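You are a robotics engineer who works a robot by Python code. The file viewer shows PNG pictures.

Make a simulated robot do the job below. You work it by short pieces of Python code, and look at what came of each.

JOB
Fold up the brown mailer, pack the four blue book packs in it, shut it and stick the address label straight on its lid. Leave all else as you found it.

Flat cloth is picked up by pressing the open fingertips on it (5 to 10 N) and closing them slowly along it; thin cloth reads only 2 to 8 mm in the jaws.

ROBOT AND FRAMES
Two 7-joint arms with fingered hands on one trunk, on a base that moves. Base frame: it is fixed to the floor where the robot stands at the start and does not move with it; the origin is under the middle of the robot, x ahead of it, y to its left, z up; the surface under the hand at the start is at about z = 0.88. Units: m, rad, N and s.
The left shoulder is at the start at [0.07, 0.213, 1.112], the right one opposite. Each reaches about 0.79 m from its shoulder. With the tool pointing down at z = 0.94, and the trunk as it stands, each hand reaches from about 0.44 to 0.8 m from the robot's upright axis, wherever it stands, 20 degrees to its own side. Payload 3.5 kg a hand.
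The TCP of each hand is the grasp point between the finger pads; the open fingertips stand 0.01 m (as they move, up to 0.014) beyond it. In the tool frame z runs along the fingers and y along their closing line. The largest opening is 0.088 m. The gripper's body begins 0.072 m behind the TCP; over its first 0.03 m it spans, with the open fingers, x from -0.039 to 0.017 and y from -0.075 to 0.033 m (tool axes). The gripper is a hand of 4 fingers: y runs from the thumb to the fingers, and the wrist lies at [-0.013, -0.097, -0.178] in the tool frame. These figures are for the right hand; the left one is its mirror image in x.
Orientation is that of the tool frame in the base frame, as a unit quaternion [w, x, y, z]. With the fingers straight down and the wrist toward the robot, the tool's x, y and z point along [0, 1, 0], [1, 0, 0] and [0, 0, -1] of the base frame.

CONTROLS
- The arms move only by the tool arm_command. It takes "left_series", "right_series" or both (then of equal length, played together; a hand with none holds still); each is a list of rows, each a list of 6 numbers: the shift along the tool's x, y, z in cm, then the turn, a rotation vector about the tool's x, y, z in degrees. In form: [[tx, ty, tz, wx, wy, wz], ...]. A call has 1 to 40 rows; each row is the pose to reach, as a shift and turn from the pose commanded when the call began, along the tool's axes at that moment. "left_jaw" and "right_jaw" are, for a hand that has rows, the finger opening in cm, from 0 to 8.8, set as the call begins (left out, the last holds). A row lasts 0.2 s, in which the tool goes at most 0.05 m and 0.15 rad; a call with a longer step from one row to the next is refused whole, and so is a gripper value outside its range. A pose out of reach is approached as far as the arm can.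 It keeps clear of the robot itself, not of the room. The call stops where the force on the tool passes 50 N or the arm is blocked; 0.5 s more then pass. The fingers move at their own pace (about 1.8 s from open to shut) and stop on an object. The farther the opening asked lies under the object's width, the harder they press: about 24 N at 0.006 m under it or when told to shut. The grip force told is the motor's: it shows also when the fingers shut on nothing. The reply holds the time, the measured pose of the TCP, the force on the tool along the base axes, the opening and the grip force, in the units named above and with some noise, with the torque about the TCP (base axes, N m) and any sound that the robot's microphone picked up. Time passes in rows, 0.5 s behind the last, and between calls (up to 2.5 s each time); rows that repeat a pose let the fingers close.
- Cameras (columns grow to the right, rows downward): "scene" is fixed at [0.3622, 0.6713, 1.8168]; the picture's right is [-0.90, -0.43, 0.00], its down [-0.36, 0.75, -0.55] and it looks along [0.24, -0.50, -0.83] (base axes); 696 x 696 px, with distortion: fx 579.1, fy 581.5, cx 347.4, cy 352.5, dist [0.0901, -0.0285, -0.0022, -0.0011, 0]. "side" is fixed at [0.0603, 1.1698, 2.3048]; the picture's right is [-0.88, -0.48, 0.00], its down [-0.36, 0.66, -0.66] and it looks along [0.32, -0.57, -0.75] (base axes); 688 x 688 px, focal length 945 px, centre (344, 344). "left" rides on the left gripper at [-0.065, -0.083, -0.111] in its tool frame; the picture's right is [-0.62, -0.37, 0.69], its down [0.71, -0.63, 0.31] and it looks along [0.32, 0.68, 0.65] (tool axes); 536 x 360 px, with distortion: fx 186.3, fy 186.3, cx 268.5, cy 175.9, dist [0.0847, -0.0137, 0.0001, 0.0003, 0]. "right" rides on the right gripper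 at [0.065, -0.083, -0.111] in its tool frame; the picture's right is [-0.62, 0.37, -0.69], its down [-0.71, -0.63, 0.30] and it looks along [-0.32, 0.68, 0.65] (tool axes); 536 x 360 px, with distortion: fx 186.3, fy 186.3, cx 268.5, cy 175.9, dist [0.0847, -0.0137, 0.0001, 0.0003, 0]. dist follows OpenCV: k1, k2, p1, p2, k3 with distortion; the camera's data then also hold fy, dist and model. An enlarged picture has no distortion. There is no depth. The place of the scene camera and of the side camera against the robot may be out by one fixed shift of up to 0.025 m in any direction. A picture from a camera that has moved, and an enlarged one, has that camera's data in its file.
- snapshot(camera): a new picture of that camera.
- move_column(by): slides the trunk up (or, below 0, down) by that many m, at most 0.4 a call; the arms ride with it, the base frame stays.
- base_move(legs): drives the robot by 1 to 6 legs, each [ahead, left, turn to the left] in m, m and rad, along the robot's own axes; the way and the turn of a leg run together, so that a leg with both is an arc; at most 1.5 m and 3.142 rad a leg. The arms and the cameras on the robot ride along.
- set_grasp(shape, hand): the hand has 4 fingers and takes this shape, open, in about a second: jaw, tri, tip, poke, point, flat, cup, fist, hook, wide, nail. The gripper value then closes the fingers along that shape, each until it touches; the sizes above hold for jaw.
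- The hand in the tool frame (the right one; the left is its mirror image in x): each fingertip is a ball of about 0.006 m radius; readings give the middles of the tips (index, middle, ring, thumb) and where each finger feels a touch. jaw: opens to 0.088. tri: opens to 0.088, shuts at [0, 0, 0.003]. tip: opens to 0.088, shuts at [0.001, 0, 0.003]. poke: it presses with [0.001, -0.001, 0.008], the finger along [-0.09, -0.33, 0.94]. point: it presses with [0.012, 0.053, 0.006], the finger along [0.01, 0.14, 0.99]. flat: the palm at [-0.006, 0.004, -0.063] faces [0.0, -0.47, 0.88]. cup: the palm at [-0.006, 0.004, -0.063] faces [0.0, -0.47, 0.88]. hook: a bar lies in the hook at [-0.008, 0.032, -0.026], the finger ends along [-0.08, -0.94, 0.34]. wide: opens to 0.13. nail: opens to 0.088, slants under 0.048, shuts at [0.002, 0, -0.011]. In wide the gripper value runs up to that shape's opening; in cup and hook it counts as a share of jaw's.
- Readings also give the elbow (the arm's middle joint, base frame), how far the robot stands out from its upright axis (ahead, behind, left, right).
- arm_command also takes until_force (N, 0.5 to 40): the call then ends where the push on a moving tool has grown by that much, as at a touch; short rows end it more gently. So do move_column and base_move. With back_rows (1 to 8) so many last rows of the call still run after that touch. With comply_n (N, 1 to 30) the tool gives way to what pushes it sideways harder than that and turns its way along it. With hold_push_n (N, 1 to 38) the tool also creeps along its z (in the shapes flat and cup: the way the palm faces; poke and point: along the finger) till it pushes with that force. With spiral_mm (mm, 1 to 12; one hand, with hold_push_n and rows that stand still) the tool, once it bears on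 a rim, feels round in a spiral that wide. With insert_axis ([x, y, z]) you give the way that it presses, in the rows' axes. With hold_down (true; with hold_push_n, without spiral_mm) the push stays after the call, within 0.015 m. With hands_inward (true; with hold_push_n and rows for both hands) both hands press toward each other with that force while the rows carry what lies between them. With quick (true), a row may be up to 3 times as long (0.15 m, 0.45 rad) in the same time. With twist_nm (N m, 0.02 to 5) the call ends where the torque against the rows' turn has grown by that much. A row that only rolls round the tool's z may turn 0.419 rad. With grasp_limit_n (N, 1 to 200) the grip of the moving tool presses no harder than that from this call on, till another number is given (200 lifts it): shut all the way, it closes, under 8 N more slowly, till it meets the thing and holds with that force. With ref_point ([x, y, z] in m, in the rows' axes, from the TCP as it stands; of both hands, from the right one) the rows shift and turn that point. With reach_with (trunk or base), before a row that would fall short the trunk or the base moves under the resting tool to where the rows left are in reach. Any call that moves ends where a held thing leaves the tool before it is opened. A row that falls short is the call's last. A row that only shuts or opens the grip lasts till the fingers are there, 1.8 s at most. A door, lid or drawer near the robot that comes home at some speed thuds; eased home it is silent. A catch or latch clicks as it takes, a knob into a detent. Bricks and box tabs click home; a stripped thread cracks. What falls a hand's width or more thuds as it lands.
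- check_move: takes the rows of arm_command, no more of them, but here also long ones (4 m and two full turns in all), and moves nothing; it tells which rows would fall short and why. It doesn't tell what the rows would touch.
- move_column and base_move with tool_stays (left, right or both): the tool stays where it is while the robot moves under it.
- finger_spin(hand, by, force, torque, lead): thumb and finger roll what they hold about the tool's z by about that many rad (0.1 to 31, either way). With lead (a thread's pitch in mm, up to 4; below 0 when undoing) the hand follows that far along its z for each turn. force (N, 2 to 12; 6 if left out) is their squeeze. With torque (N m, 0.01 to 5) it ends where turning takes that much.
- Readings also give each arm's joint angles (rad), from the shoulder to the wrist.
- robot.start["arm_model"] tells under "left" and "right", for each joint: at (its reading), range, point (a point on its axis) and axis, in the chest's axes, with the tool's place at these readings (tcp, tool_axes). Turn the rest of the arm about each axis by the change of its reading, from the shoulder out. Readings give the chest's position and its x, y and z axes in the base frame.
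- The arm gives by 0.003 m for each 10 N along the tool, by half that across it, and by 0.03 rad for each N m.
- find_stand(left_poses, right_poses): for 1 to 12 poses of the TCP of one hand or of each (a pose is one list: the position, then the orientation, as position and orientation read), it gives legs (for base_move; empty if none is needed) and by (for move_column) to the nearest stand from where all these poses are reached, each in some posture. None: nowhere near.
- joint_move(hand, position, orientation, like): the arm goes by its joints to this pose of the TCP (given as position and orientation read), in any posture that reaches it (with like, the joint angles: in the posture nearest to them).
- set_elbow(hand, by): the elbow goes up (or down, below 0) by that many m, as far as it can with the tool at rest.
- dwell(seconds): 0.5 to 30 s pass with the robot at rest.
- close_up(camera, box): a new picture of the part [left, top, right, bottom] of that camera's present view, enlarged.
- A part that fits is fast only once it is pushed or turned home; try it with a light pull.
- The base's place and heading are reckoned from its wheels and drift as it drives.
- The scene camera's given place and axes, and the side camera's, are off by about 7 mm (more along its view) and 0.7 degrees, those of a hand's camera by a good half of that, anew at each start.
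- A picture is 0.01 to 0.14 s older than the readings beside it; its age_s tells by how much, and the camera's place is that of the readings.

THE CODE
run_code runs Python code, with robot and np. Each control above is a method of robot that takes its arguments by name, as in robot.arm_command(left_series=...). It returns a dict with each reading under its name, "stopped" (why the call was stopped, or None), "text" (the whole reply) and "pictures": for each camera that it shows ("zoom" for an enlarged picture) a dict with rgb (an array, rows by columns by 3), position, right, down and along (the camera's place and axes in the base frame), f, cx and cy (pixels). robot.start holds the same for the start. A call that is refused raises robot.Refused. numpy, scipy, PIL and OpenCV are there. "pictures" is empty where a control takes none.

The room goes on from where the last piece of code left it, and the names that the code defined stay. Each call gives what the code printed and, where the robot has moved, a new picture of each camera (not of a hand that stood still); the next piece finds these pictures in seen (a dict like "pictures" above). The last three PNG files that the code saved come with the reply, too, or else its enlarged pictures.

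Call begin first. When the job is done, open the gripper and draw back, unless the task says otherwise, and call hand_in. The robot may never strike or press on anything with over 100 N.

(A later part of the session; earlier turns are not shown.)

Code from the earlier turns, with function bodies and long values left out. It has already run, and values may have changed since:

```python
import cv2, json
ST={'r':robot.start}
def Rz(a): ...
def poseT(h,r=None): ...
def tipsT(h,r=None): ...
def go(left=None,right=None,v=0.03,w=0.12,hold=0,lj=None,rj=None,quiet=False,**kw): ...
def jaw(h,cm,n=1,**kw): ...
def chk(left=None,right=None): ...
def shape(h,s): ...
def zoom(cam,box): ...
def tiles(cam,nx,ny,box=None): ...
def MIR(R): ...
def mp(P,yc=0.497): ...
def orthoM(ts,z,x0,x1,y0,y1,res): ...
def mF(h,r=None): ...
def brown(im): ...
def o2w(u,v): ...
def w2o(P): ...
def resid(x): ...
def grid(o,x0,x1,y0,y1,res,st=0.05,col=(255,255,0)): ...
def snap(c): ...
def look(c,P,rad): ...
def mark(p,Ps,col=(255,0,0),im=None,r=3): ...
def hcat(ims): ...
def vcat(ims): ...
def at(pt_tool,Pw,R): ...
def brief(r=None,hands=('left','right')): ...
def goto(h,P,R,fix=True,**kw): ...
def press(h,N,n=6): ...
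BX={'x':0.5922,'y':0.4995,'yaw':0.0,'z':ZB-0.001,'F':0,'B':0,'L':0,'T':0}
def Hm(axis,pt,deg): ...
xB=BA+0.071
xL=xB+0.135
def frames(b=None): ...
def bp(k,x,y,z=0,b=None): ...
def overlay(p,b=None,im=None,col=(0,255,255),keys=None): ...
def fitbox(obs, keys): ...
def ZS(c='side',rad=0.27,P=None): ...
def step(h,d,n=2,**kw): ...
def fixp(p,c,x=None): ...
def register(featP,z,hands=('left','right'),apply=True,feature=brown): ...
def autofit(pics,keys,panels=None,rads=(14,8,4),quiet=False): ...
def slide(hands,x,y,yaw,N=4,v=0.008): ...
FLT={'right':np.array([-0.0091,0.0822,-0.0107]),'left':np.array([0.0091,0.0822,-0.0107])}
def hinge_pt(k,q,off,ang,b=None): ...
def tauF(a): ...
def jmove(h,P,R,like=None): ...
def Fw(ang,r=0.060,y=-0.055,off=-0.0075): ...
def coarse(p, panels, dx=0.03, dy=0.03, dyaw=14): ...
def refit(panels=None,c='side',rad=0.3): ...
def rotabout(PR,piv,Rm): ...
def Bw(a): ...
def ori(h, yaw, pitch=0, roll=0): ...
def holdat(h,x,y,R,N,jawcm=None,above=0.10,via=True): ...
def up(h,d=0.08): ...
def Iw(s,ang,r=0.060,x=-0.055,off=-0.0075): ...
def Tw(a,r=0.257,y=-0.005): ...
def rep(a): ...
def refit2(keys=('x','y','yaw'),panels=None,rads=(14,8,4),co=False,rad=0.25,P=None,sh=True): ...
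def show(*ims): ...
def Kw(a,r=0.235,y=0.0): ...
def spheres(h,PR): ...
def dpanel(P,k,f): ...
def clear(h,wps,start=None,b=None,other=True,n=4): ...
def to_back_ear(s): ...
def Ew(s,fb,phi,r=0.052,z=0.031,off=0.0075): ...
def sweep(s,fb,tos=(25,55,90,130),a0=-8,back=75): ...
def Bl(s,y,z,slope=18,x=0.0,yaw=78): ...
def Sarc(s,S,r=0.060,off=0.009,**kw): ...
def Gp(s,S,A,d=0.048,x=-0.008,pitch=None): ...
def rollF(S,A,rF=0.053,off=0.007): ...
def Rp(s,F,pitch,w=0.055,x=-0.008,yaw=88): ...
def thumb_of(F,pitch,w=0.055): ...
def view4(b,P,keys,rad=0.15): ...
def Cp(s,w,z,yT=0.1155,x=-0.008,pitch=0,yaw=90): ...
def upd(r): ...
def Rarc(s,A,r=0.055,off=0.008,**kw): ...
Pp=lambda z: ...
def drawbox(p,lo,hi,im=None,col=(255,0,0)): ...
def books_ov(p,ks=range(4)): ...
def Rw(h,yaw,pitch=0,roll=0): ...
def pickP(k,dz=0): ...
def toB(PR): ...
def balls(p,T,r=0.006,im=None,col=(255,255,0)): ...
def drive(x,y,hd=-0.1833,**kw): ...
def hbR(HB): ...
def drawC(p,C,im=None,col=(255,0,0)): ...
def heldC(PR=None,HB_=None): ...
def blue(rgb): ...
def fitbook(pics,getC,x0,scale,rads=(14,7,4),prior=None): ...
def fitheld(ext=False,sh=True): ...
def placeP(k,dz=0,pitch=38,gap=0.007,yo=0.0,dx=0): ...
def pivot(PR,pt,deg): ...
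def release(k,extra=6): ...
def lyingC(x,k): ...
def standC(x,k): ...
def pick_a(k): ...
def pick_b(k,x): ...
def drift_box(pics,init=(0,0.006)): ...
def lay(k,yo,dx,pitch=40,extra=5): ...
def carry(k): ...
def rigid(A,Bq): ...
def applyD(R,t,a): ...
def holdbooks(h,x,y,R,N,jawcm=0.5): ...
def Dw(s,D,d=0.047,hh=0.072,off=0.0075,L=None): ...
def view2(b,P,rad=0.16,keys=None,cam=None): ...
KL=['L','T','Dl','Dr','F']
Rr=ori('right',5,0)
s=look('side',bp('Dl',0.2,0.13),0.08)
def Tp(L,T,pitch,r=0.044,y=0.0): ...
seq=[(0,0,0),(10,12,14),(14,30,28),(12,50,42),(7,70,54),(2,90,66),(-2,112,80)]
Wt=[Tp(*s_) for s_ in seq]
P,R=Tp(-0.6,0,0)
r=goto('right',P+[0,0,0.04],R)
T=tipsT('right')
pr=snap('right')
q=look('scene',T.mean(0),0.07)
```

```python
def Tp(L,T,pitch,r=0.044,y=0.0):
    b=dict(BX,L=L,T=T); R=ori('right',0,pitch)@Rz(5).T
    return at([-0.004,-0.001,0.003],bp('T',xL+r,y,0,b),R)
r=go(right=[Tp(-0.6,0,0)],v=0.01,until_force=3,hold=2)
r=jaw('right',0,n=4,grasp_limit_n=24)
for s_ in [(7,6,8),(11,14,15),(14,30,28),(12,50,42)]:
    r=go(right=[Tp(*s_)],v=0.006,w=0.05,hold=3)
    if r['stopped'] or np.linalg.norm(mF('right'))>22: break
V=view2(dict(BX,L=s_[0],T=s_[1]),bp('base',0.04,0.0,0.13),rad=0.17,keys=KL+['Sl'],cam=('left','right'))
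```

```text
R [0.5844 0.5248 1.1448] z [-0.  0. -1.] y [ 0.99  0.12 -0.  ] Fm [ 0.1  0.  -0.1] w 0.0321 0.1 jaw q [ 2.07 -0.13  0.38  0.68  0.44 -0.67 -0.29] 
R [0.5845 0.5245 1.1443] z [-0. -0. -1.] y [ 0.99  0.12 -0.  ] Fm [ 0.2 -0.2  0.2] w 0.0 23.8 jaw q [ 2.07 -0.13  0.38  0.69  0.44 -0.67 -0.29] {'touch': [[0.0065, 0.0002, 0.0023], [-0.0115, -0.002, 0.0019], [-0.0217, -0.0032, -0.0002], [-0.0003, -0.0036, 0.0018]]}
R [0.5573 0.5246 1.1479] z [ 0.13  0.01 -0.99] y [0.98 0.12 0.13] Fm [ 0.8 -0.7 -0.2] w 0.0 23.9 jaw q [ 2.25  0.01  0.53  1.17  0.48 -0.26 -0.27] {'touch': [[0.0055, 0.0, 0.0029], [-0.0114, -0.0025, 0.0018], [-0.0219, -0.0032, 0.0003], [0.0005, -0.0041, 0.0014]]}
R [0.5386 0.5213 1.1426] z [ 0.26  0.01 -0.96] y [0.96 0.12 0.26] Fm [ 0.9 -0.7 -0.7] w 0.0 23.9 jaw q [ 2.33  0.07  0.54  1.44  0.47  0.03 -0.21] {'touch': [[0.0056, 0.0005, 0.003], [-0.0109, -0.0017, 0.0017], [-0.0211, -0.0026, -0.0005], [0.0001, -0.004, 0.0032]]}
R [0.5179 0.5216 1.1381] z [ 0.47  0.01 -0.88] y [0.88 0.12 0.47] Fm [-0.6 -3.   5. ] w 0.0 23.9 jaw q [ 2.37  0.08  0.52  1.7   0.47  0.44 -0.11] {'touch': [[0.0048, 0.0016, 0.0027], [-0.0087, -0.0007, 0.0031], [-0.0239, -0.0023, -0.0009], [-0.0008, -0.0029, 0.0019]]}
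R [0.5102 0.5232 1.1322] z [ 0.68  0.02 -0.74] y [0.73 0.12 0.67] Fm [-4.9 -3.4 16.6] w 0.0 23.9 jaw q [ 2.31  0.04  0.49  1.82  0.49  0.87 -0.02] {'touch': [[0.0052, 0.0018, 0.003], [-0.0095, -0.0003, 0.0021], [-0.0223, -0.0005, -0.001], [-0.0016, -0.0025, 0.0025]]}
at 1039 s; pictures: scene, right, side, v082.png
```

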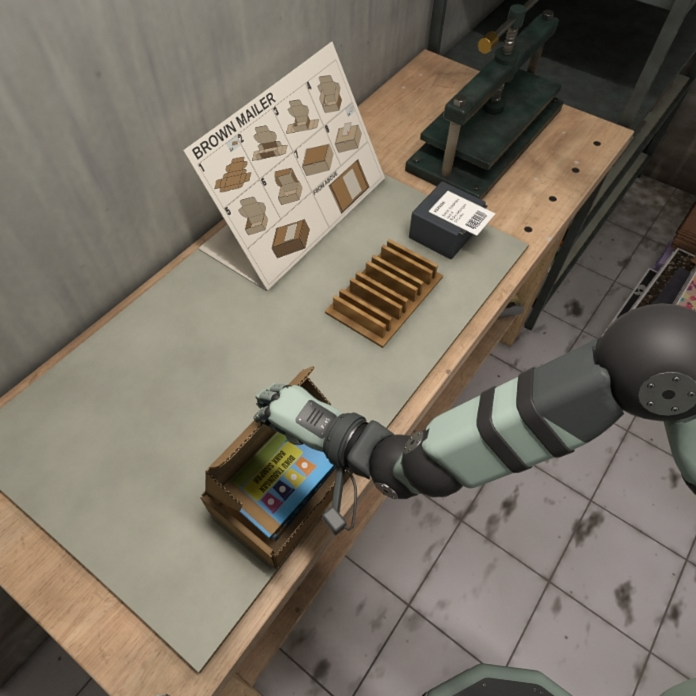

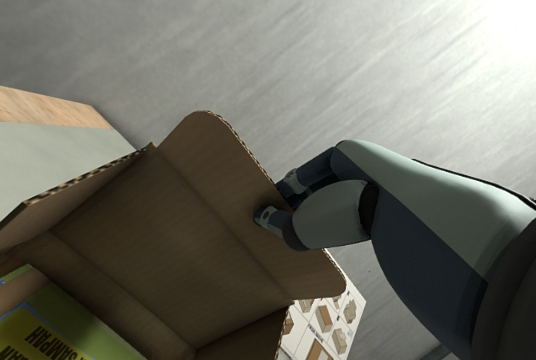

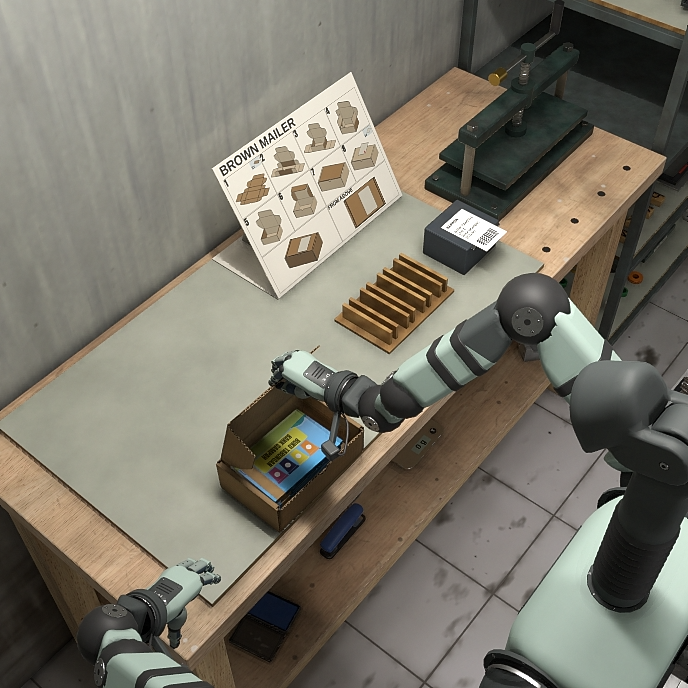

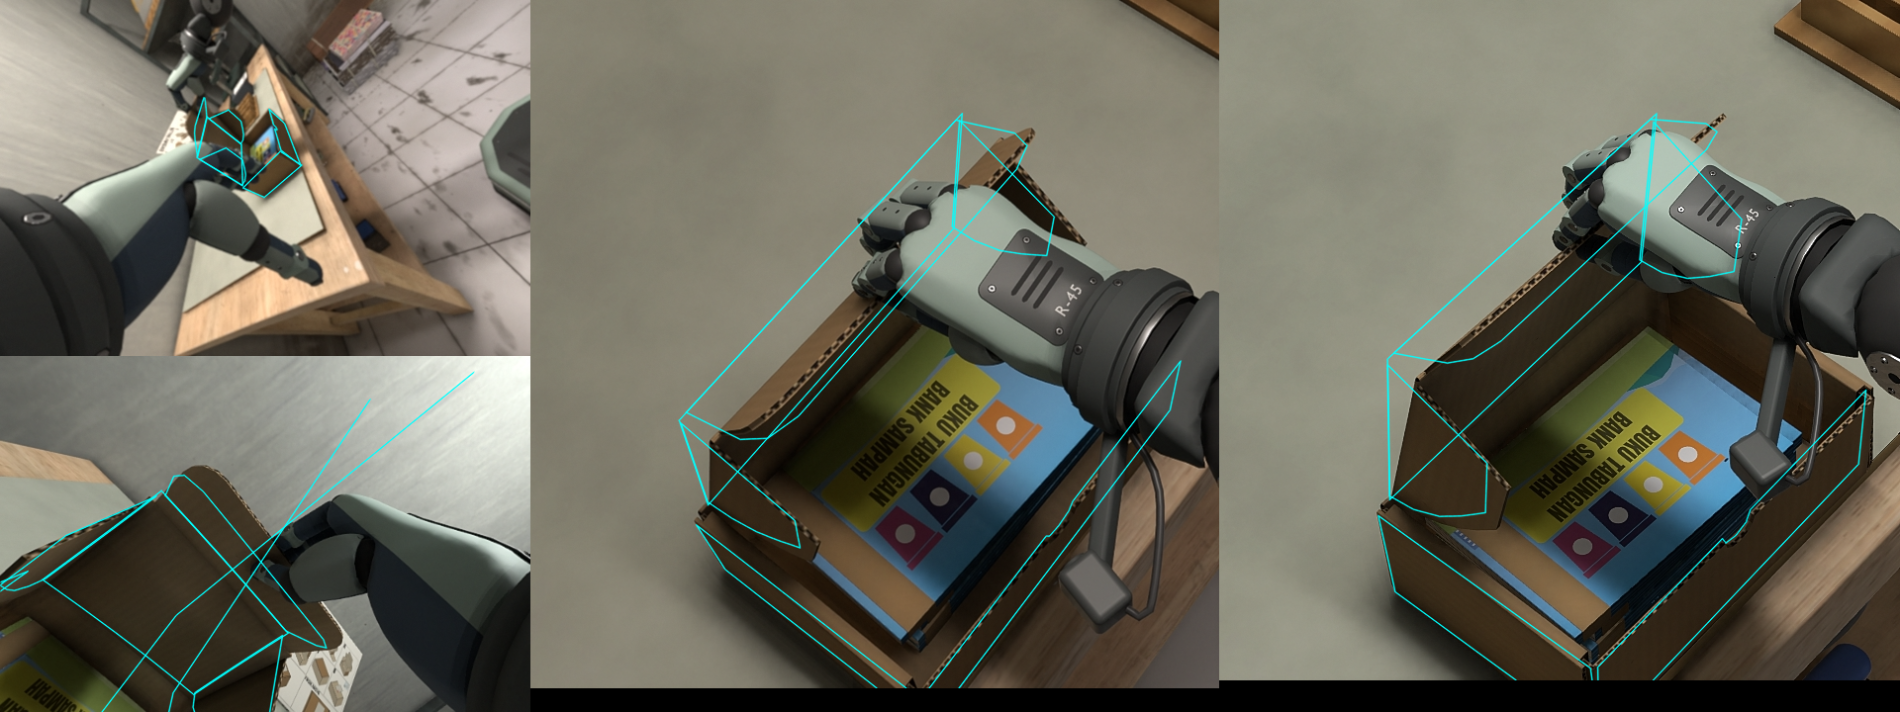

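```python
BX.update(L=21,T=20)
autofit([V[0],V[1],V[3]],['L','T'],panels=['L','T','Dl','Dr'],rads=(20,10,5))
def tuckpinch():
    P,R=poseT('right'); c=P+R@np.array([-0.004,-0.001,0.003]); return np.linalg.inv(frames()['T'])@np.r_[c,1]-[xL,0,0,0]
print(tuckpinch(),ST['r']['right_wrist_torque'])
show(cv2.resize(overlay(V[3],keys=KL),None,fx=1.4,fy=1.4),overlay(V[0],keys=KL+['Sl']),overlay(V[1],keys=KL+['Sl']))
```

```text
{'L': 19.8324, 'T': 18.3198} n 248 mad 1.83
[ 0.0409  0.0017 -0.0013  1.    ] [-0.03, 0.05, 0.05]
at 1039 s; pictures: v083.png
```

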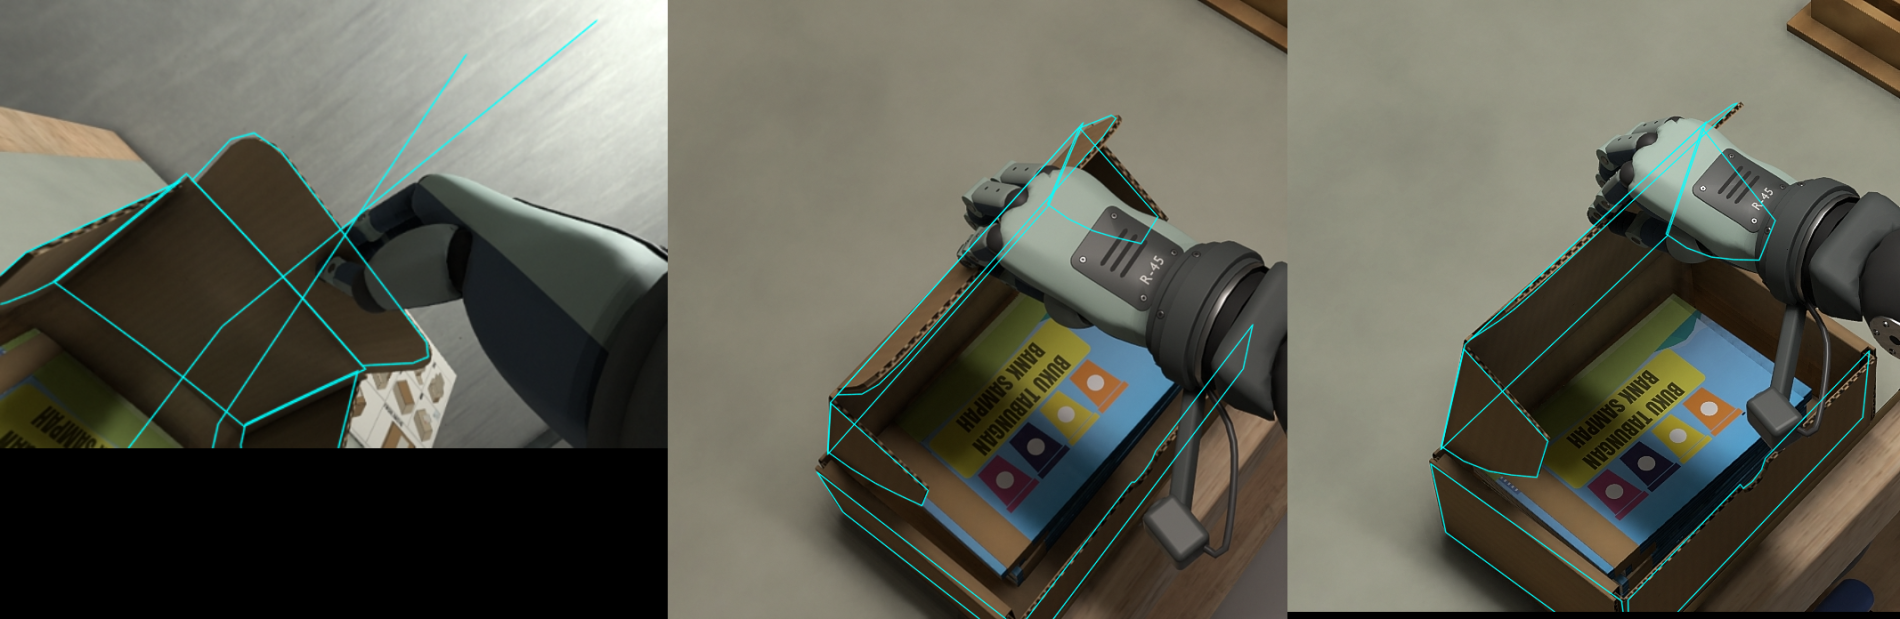

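```python
for i in range(3):
    P,R=poseT('right'); hinge=bp('L',xB,0); u=(hinge-P)*[1,0,1]; u/=np.linalg.norm(u)
    R2=pivot((P,R),P,5)[1]
    r=go(right=[(P+u*0.004+[-0.002,0,0],R2)],v=0.002,w=0.04,hold=3)
    if r['stopped'] or np.linalg.norm(mF('right'))>26 or np.linalg.norm(mF('right'))<12: break
V=view2(BX,bp('base',0.04,0.0,0.13),rad=0.17,keys=['F'],cam=('right',))
```

```text
R [0.5105 0.5218 1.1265] z [ 0.74  0.02 -0.67] y [0.66 0.12 0.74] Fm [-4.4 -3.2 15.1] w 0.0 24.1 jaw q [2.25 0.02 0.5  1.82 0.54 1.02 0.02] {'touch': [[0.0054, 0.0018, 0.0039], [-0.011, 0.0002, 0.0029], [-0.0224, -0.0008, -0.001], [-0.0016, -0.0003, 0.0013]]}
R [0.51   0.5229 1.1205] z [ 0.79  0.03 -0.61] y [0.6  0.11 0.79] Fm [-4.  -2.3 13.4] w 0.0 24.1 jaw q [2.2  0.02 0.49 1.82 0.57 1.15 0.04] {'touch': [[0.0053, 0.0023, 0.0043], [-0.011, 0.0004, 0.0029], [-0.023, -0.0013, -0.0005], [-0.0008, -0.0013, 0.0011]]}
R [0.5076 0.5237 1.1157] z [ 0.84  0.03 -0.54] y [0.53 0.11 0.84] Fm [-3.5 -2.1 10.5] w 0.0 24.0 jaw q [2.12 0.03 0.52 1.81 0.62 1.3  0.06] {'touch': [[0.0053, 0.0019, 0.0039], [-0.0093, 0.0008, 0.0038], [-0.0237, -0.0003, -0.0013], [-0.0006, -0.0011, 0.0015]]}
at 1045 s; pictures: scene, right, side, v084.png
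```

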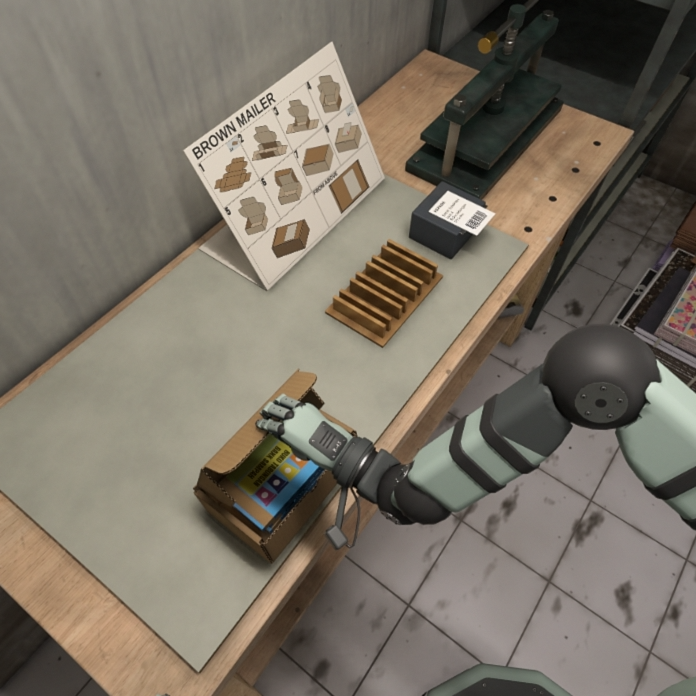

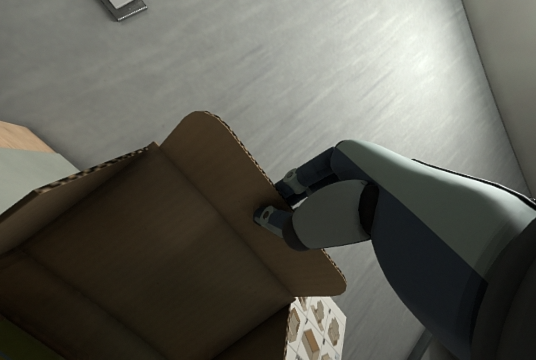

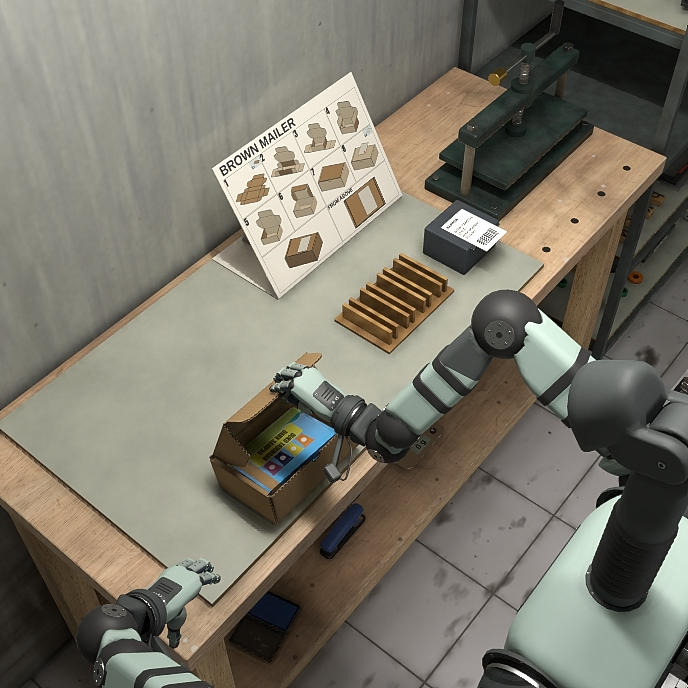

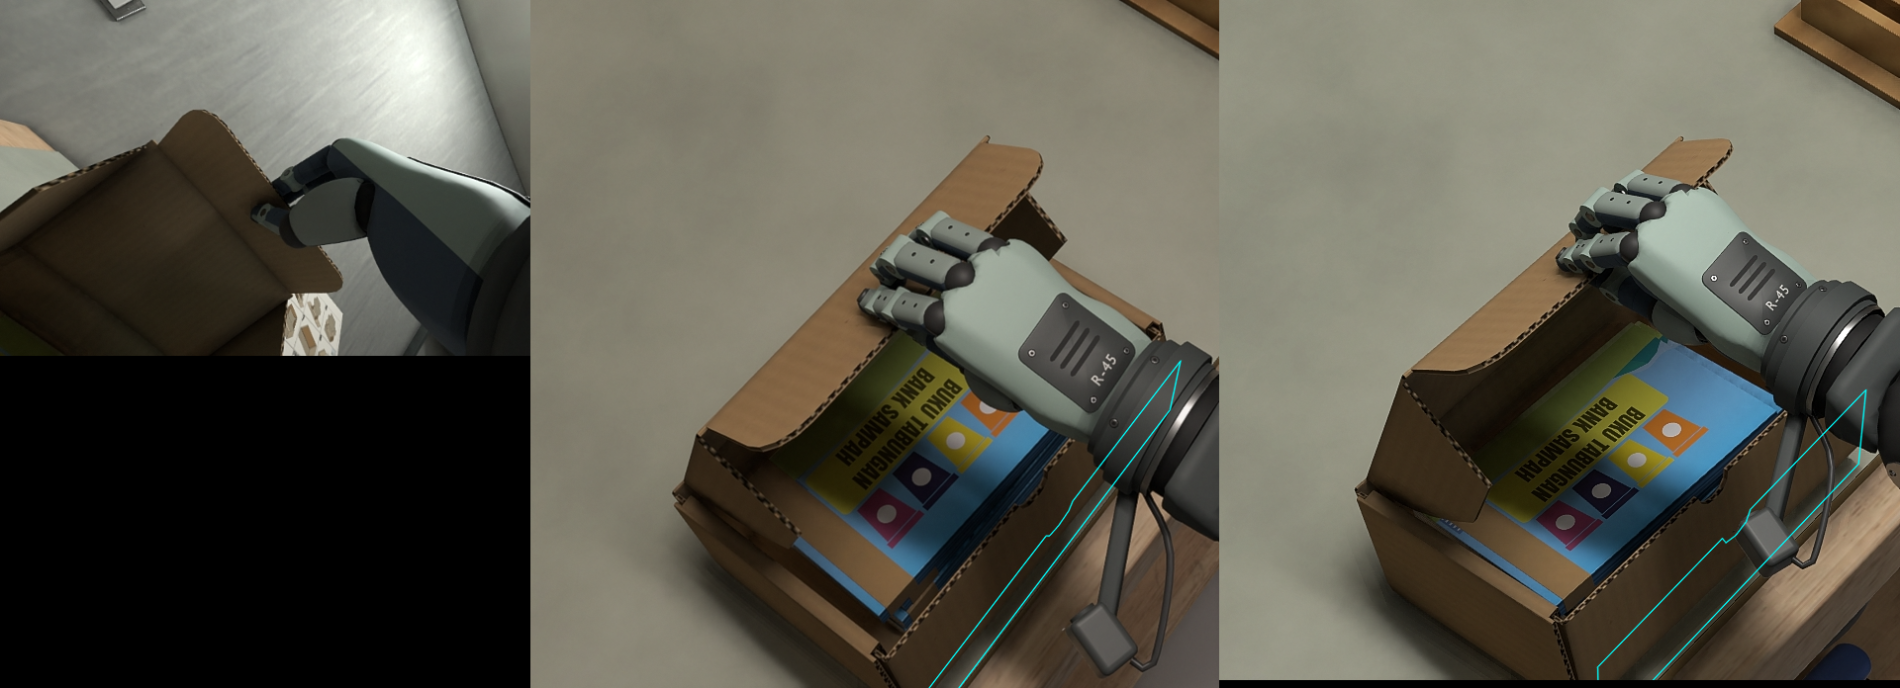

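```python
for dv in ([0.008,0,0.006],[0.008,0,0.005]):
    P,R=poseT('right'); r=go(right=[(P+dv,R)],v=0.002,hold=3)
V=view2(BX,bp('base',0.04,0.0,0.13),rad=0.17,keys=['F','Sl'],cam=('right',))
```

```text
R [0.5179 0.5231 1.1206] z [ 0.84  0.03 -0.54] y [0.54 0.11 0.84] Fm [-2.3 -0.2  6.6] w 0.0 23.7 jaw q [2.14 0.   0.48 1.78 0.58 1.25 0.06] {'touch': [[0.0058, 0.0026, 0.004], [-0.0099, 0.0002, 0.0031], [-0.0225, -0.0011, -0.0015], [-0.0012, -0.0018, 0.0009]]}
R [0.5251 0.5225 1.1244] z [ 0.84  0.03 -0.54] y [0.54 0.11 0.84] Fm [-2.2  0.4  5.9] w 0.0 23.6 jaw q [ 2.16 -0.02  0.45  1.76  0.55  1.22  0.06] {'touch': [[0.0047, 0.0026, 0.0028], [-0.0095, -0.0002, 0.0013], [-0.0229, -0.0009, -0.0006], [-0.0013, -0.0021, 0.0022]]}
at 1051 s; pictures: scene, right, side, v085.png
```

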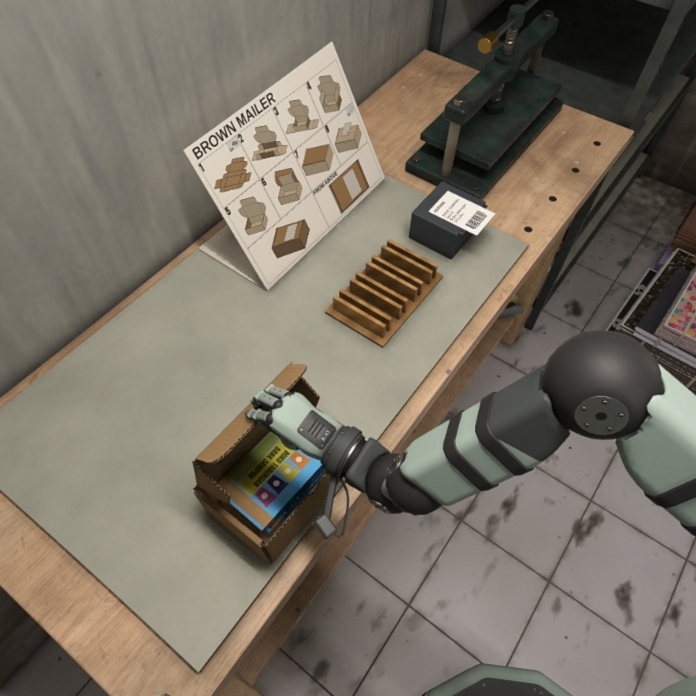

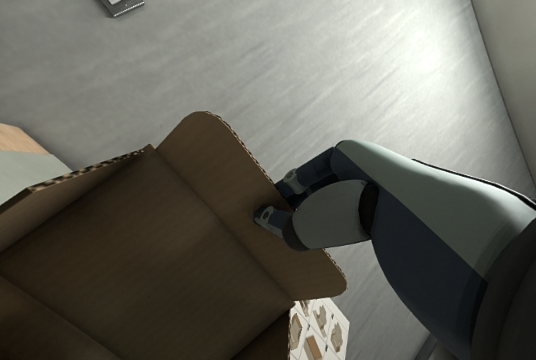

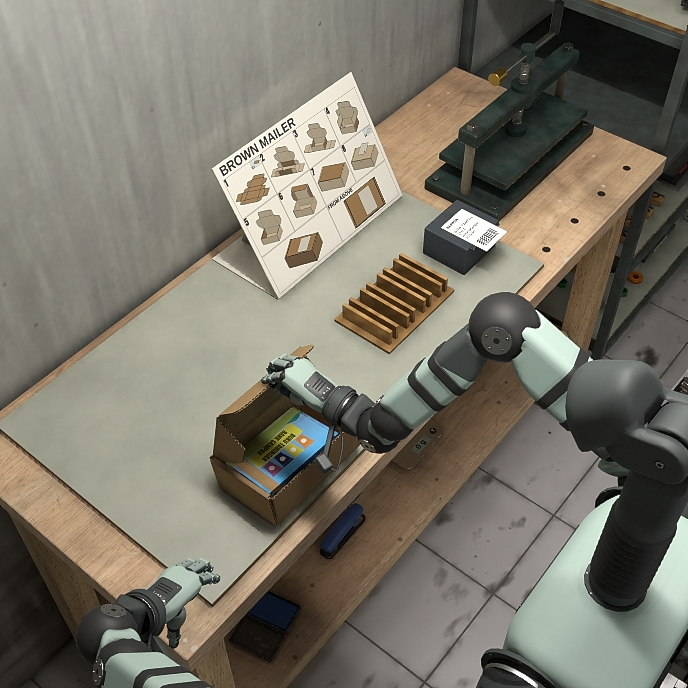

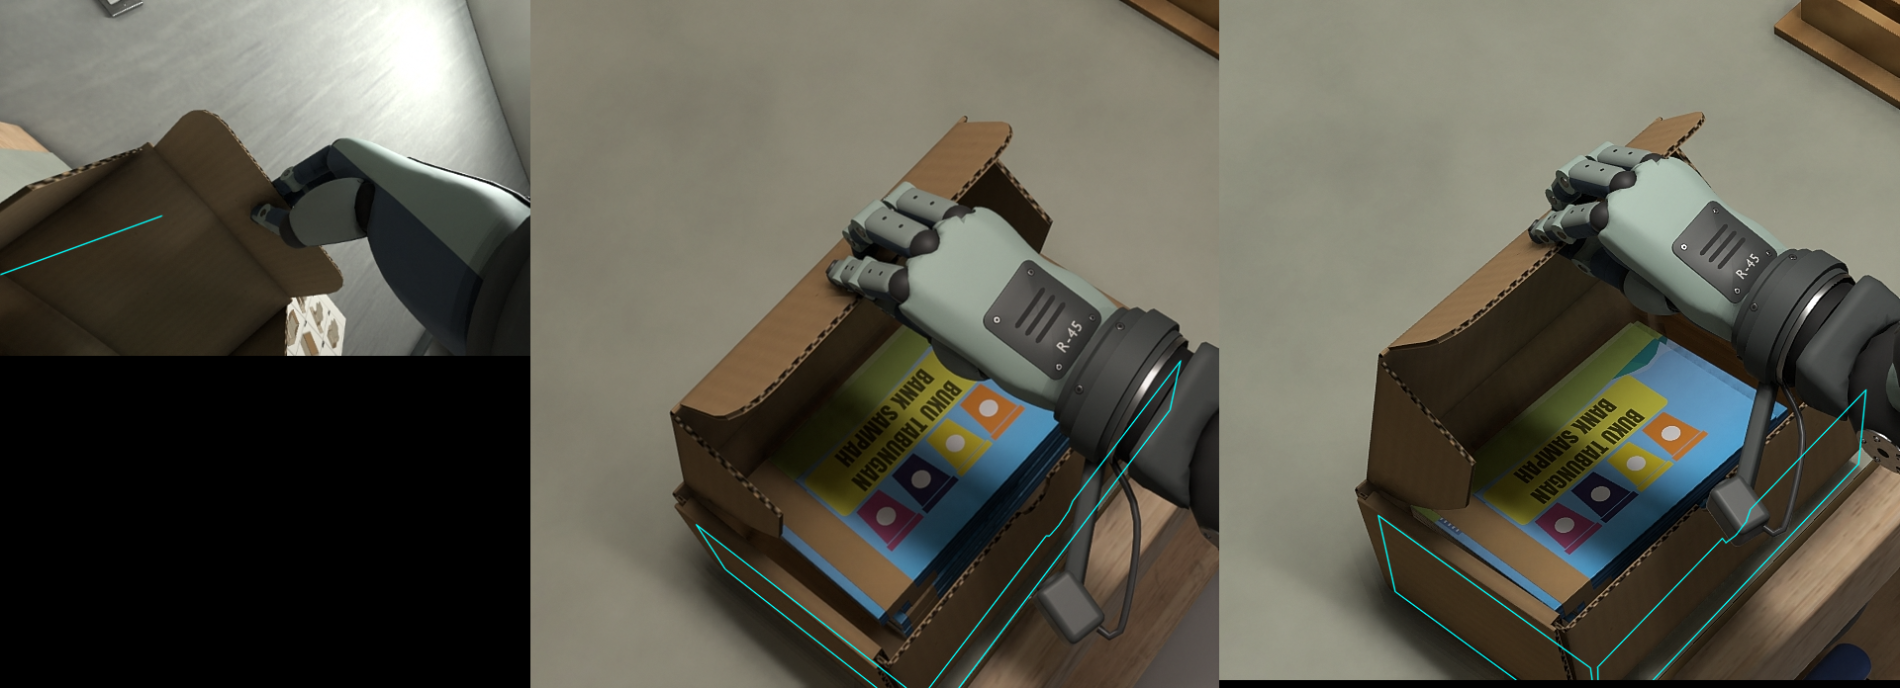

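```python
for i in range(4):
    P,R=poseT('right'); r=go(right=[(P+[0.001,0,0.004],R)],v=0.002,hold=3)
    if mF('right')[2]<2: break
V=view2(BX,bp('base',0.04,0.0,0.13),rad=0.17,keys=['F','Sl'],cam=('right',))
```

```text
R [0.5263 0.5232 1.1273] z [ 0.84  0.03 -0.55] y [0.54 0.11 0.83] Fm [-2.2 -1.9  5.4] w 0.0 23.8 jaw q [ 2.17 -0.02  0.45  1.75  0.55  1.21  0.06] {'touch': [[0.0062, 0.0012, 0.003], [-0.0045, 0.0003, 0.0017], [-0.0226, -0.0011, -0.0014], [-0.0003, -0.0018, 0.0025]]}
R [0.5286 0.5218 1.1297] z [ 0.84  0.03 -0.55] y [0.54 0.11 0.83] Fm [-2.1 -1.5  3.2] w 0.0 24.2 jaw q [ 2.18 -0.02  0.45  1.75  0.54  1.2   0.06] {'touch': [[0.0057, 0.0, 0.0036], [-0.0059, -0.0002, 0.0017], [-0.0232, -0.0007, -0.0017], [-0.0001, -0.0029, 0.0024]]}
R [0.5301 0.523  1.1326] z [ 0.83  0.03 -0.55] y [0.55 0.11 0.83] Fm [-0.9 -0.2 -1.2] w 0.0 23.6 jaw q [ 2.19 -0.02  0.44  1.75  0.53  1.18  0.06] {'touch': [[0.0063, 0.0064, -0.0138], [-0.009, -0.0014, 0.0018], [-0.0229, -0.0017, -0.0012], [-0.0006, -0.0027, 0.0021]]}
at 1058 s; pictures: scene, right, side, v086.png
```

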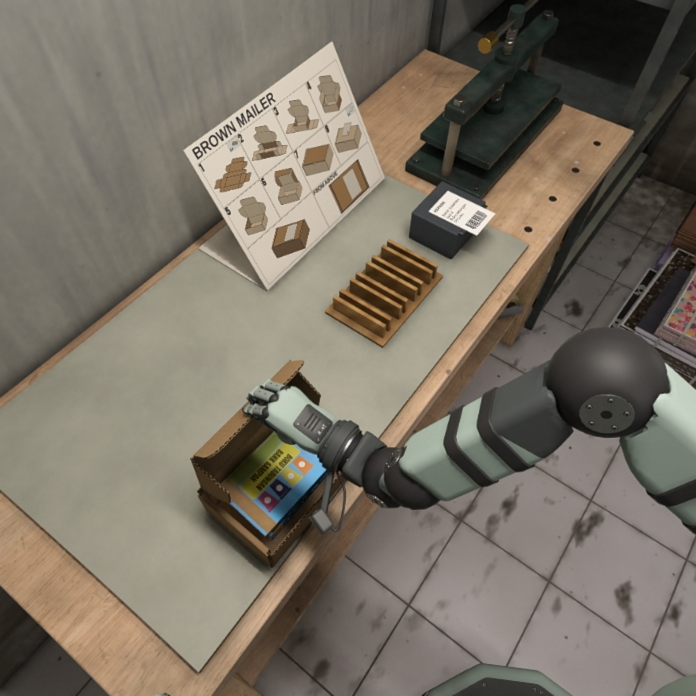

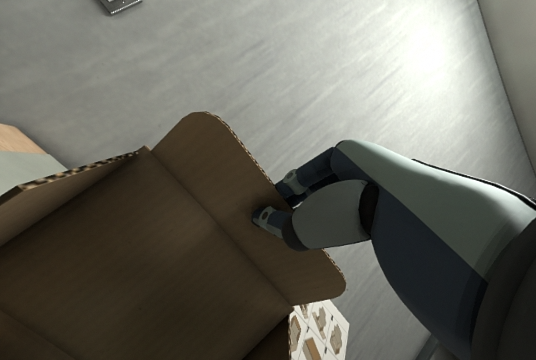

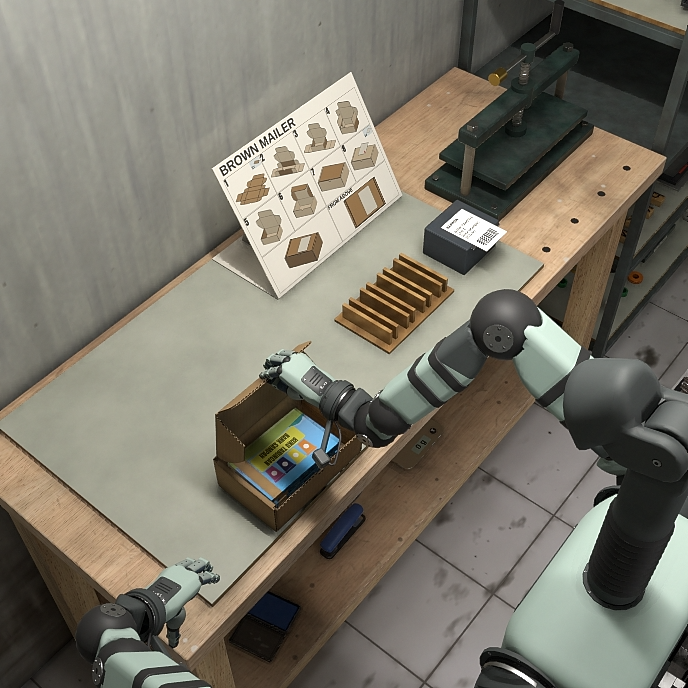

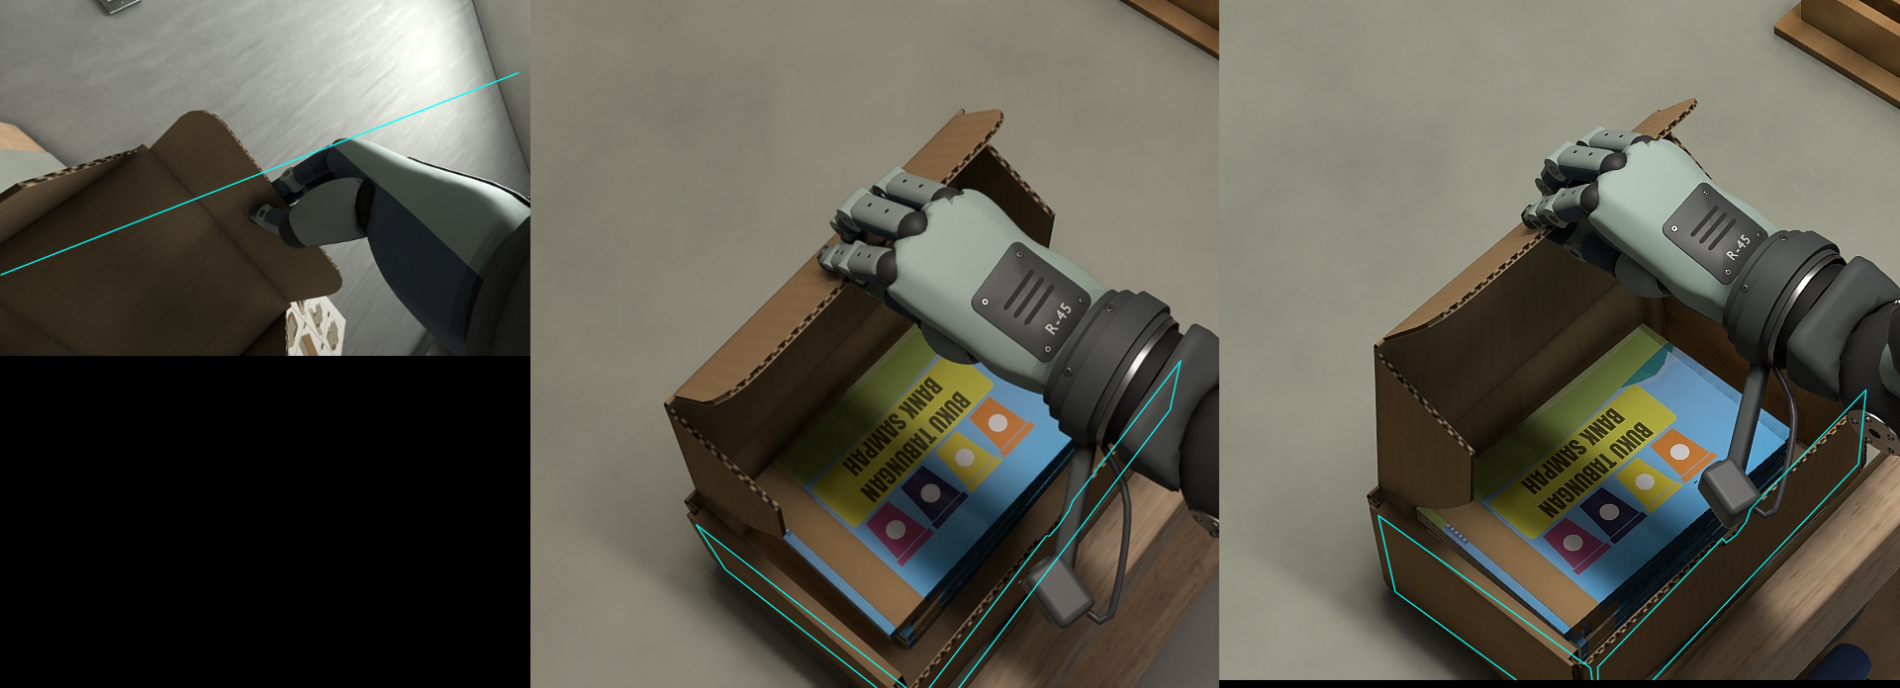

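```python
P,R=poseT('right'); r=go(right=[(P+[-0.016,0,-0.001],R)],v=0.003,hold=3)
r=jaw('right',3.5,n=2)
P,R=poseT('right'); r=go(right=[(P-R[:,2]*0.06+[0,0,0.01],R),(P+[-0.10,-0.12,0.06],ori('right',20,20))],v=0.015)
BX.update(L=18,T=28,x=BX['x']+0.004)
ps,pc=refit2(('x','y','yaw','L','T'),panels=['L','T','Dl','Dr','F','Sl','Sr'],rads=(24,12,5),rad=0.2,P=bp('base',0.02,0,0.1))
```

```text
R [0.5141 0.5225 1.131 ] z [ 0.84  0.03 -0.55] y [0.54 0.11 0.83] Fm [ 0.2 -0.4 -2.1] w 0.0 24.3 jaw q [2.18 0.03 0.52 1.82 0.62 1.25 0.06] {'touch': [[0.0058, 0.0007, 0.0034], [-0.0073, -0.0013, 0.0025], [-0.0234, -0.0017, -0.0008], [-0.0007, -0.0031, 0.0029]]}
R [0.515  0.5239 1.1315] z [ 0.84  0.03 -0.54] y [0.54 0.11 0.84] Fm [ 0.4 -0.1 -0.7] w 0.0355 0.0 jaw q [2.17 0.03 0.52 1.82 0.62 1.25 0.06] 
R [0.4146 0.4029 1.1928] z [ 0.32  0.13 -0.94] y [0.87 0.35 0.34] F [-0.5  0.1  0.9] w 0.0355 0.0 jaw q [ 2.87  0.43  0.07  2.07 -0.07  0.08 -0.58] 
{'x': 0.5009, 'y': 0.5182, 'yaw': -0.9746, 'L': 18.4651, 'T': 21.7828} n 517 mad 0.52
at 1067 s; pictures: scene, right, side, v087.png
```

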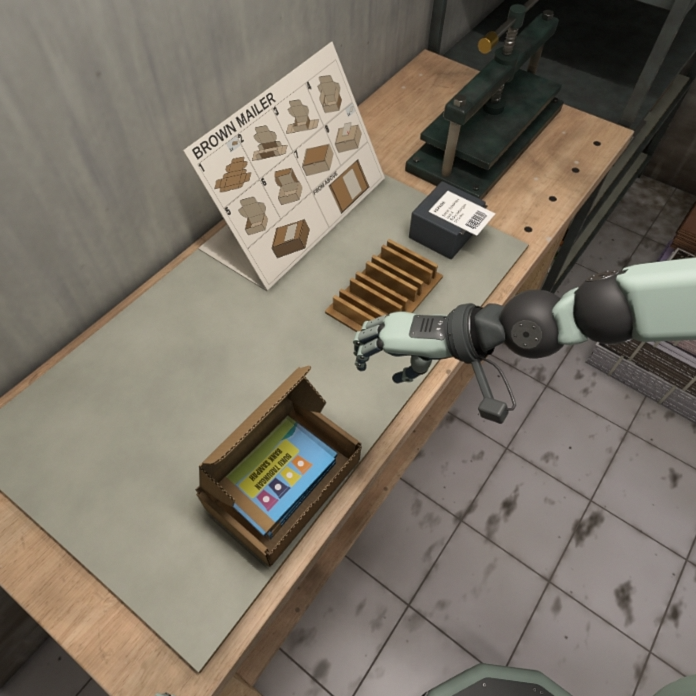

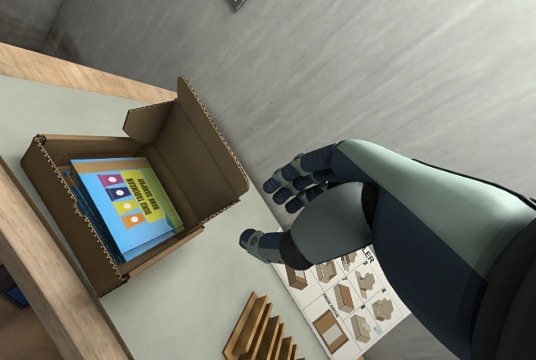

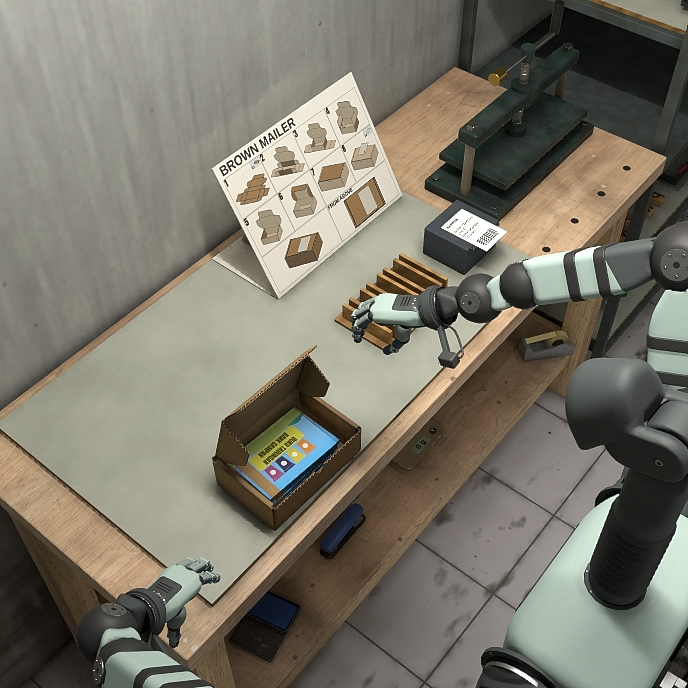

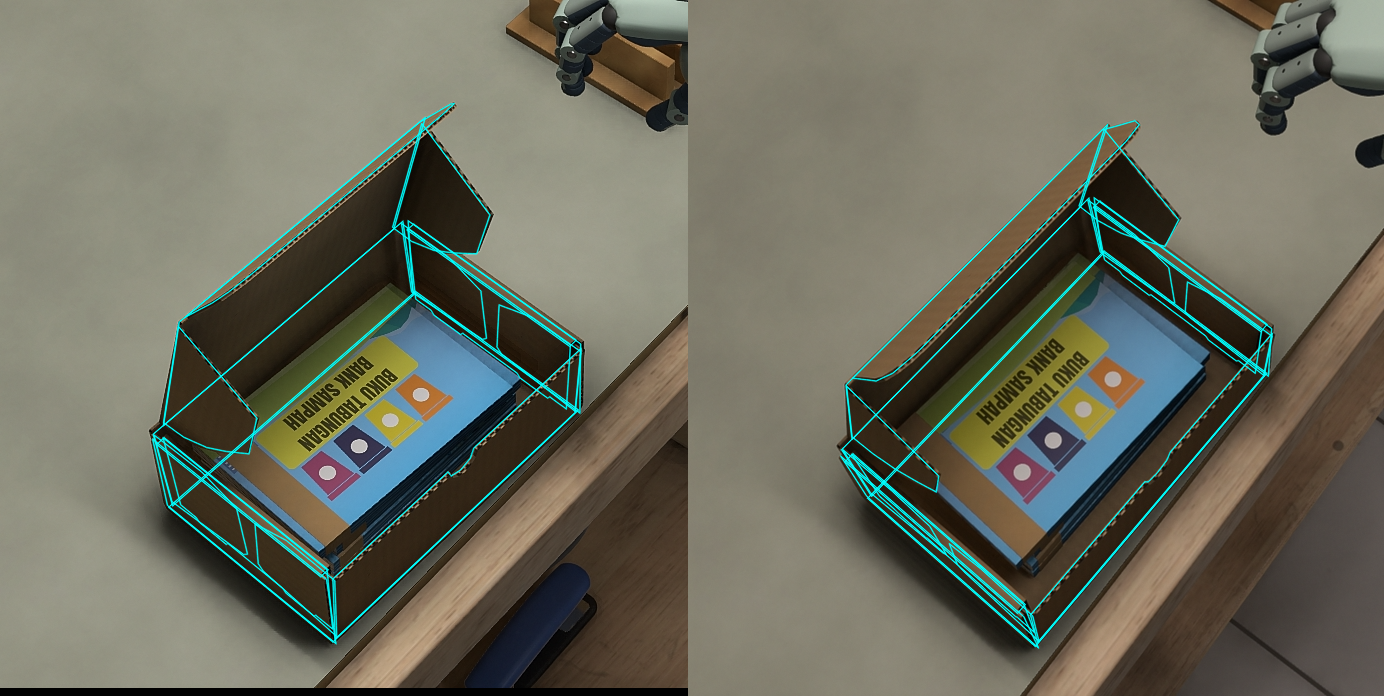

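```python
FLT['left']=FLT['right']*[-1,1,1]
ka=dict(yaw=67,slope=20,x=-0.025)
Wl=[Bl('l',0.16,0.14,**ka),Bl('l',0.1065,0.10,**ka),Bl('l',0.1065,0.079,**ka)]
r=chk(left=Wl); clear('left',Wl,n=4)
shape('left','flat')
r=go(left=Wl[:1],quiet=True); r=goto('left',*Wl[1])
def loc(P): return (np.atleast_2d(P)-bp('base',0,0))@Rz(BX['yaw'])
print(loc(tipsT('left')))
T=tipsT('left'); q=look('scene',T[:2].mean(0)-[0,0,0.01],0.06); s=look('side',T[:2].mean(0)-[0,0,0.01],0.06); pl=snap('left')
show(overlay(pl,keys=['R1l','Sl','F']),balls(q,T,im=overlay(q,keys=['R1l'])),balls(s,T,im=overlay(s,keys=['R1l'])))
```

```text
every row is in reach
left fingertips at the last pose, as now bent (base frame): [[0.562, 0.563, 0.948], [0.576, 0.564, 0.948], [0.59, 0.566, 0.95], [0.547, 0.66, 0.936]]
clear [(('palm', 'P_R1l'), 76, 0.96), (('palm', 'P_Sl'), 76, 0.96), (('palm', 'P_Dl'), 79, 0.85), (('palm', 'P_F'), 81, 0.96)]
L [0.3558 0.8576 1.08  ] z [ 0.05 -0.18 -0.98] y [ 0.21 -0.96  0.19] F [ 0.3 -0.5 -0.4] w 0.0 0.0 flat q [ 2.41  0.78  0.19  1.59 -0.2  -0.91 -1.61] 
L [0.4372 0.7026 0.9655] z [ 0.05 -0.13 -0.99] y [ 0.37 -0.92  0.14] F [ 0.3 -1.   0.2] w 0.0 0.0 flat q [ 1.92  0.41  0.49  1.37 -0.21 -0.48 -1.35] 
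[[-0.0453  0.108   0.103 ]
 [-0.0244  0.108   0.101 ]
 [-0.0102  0.1225  0.1017]
 [-0.0819  0.1322  0.1166]]
at 1074 s; pictures: scene, left, side, v088.png
```

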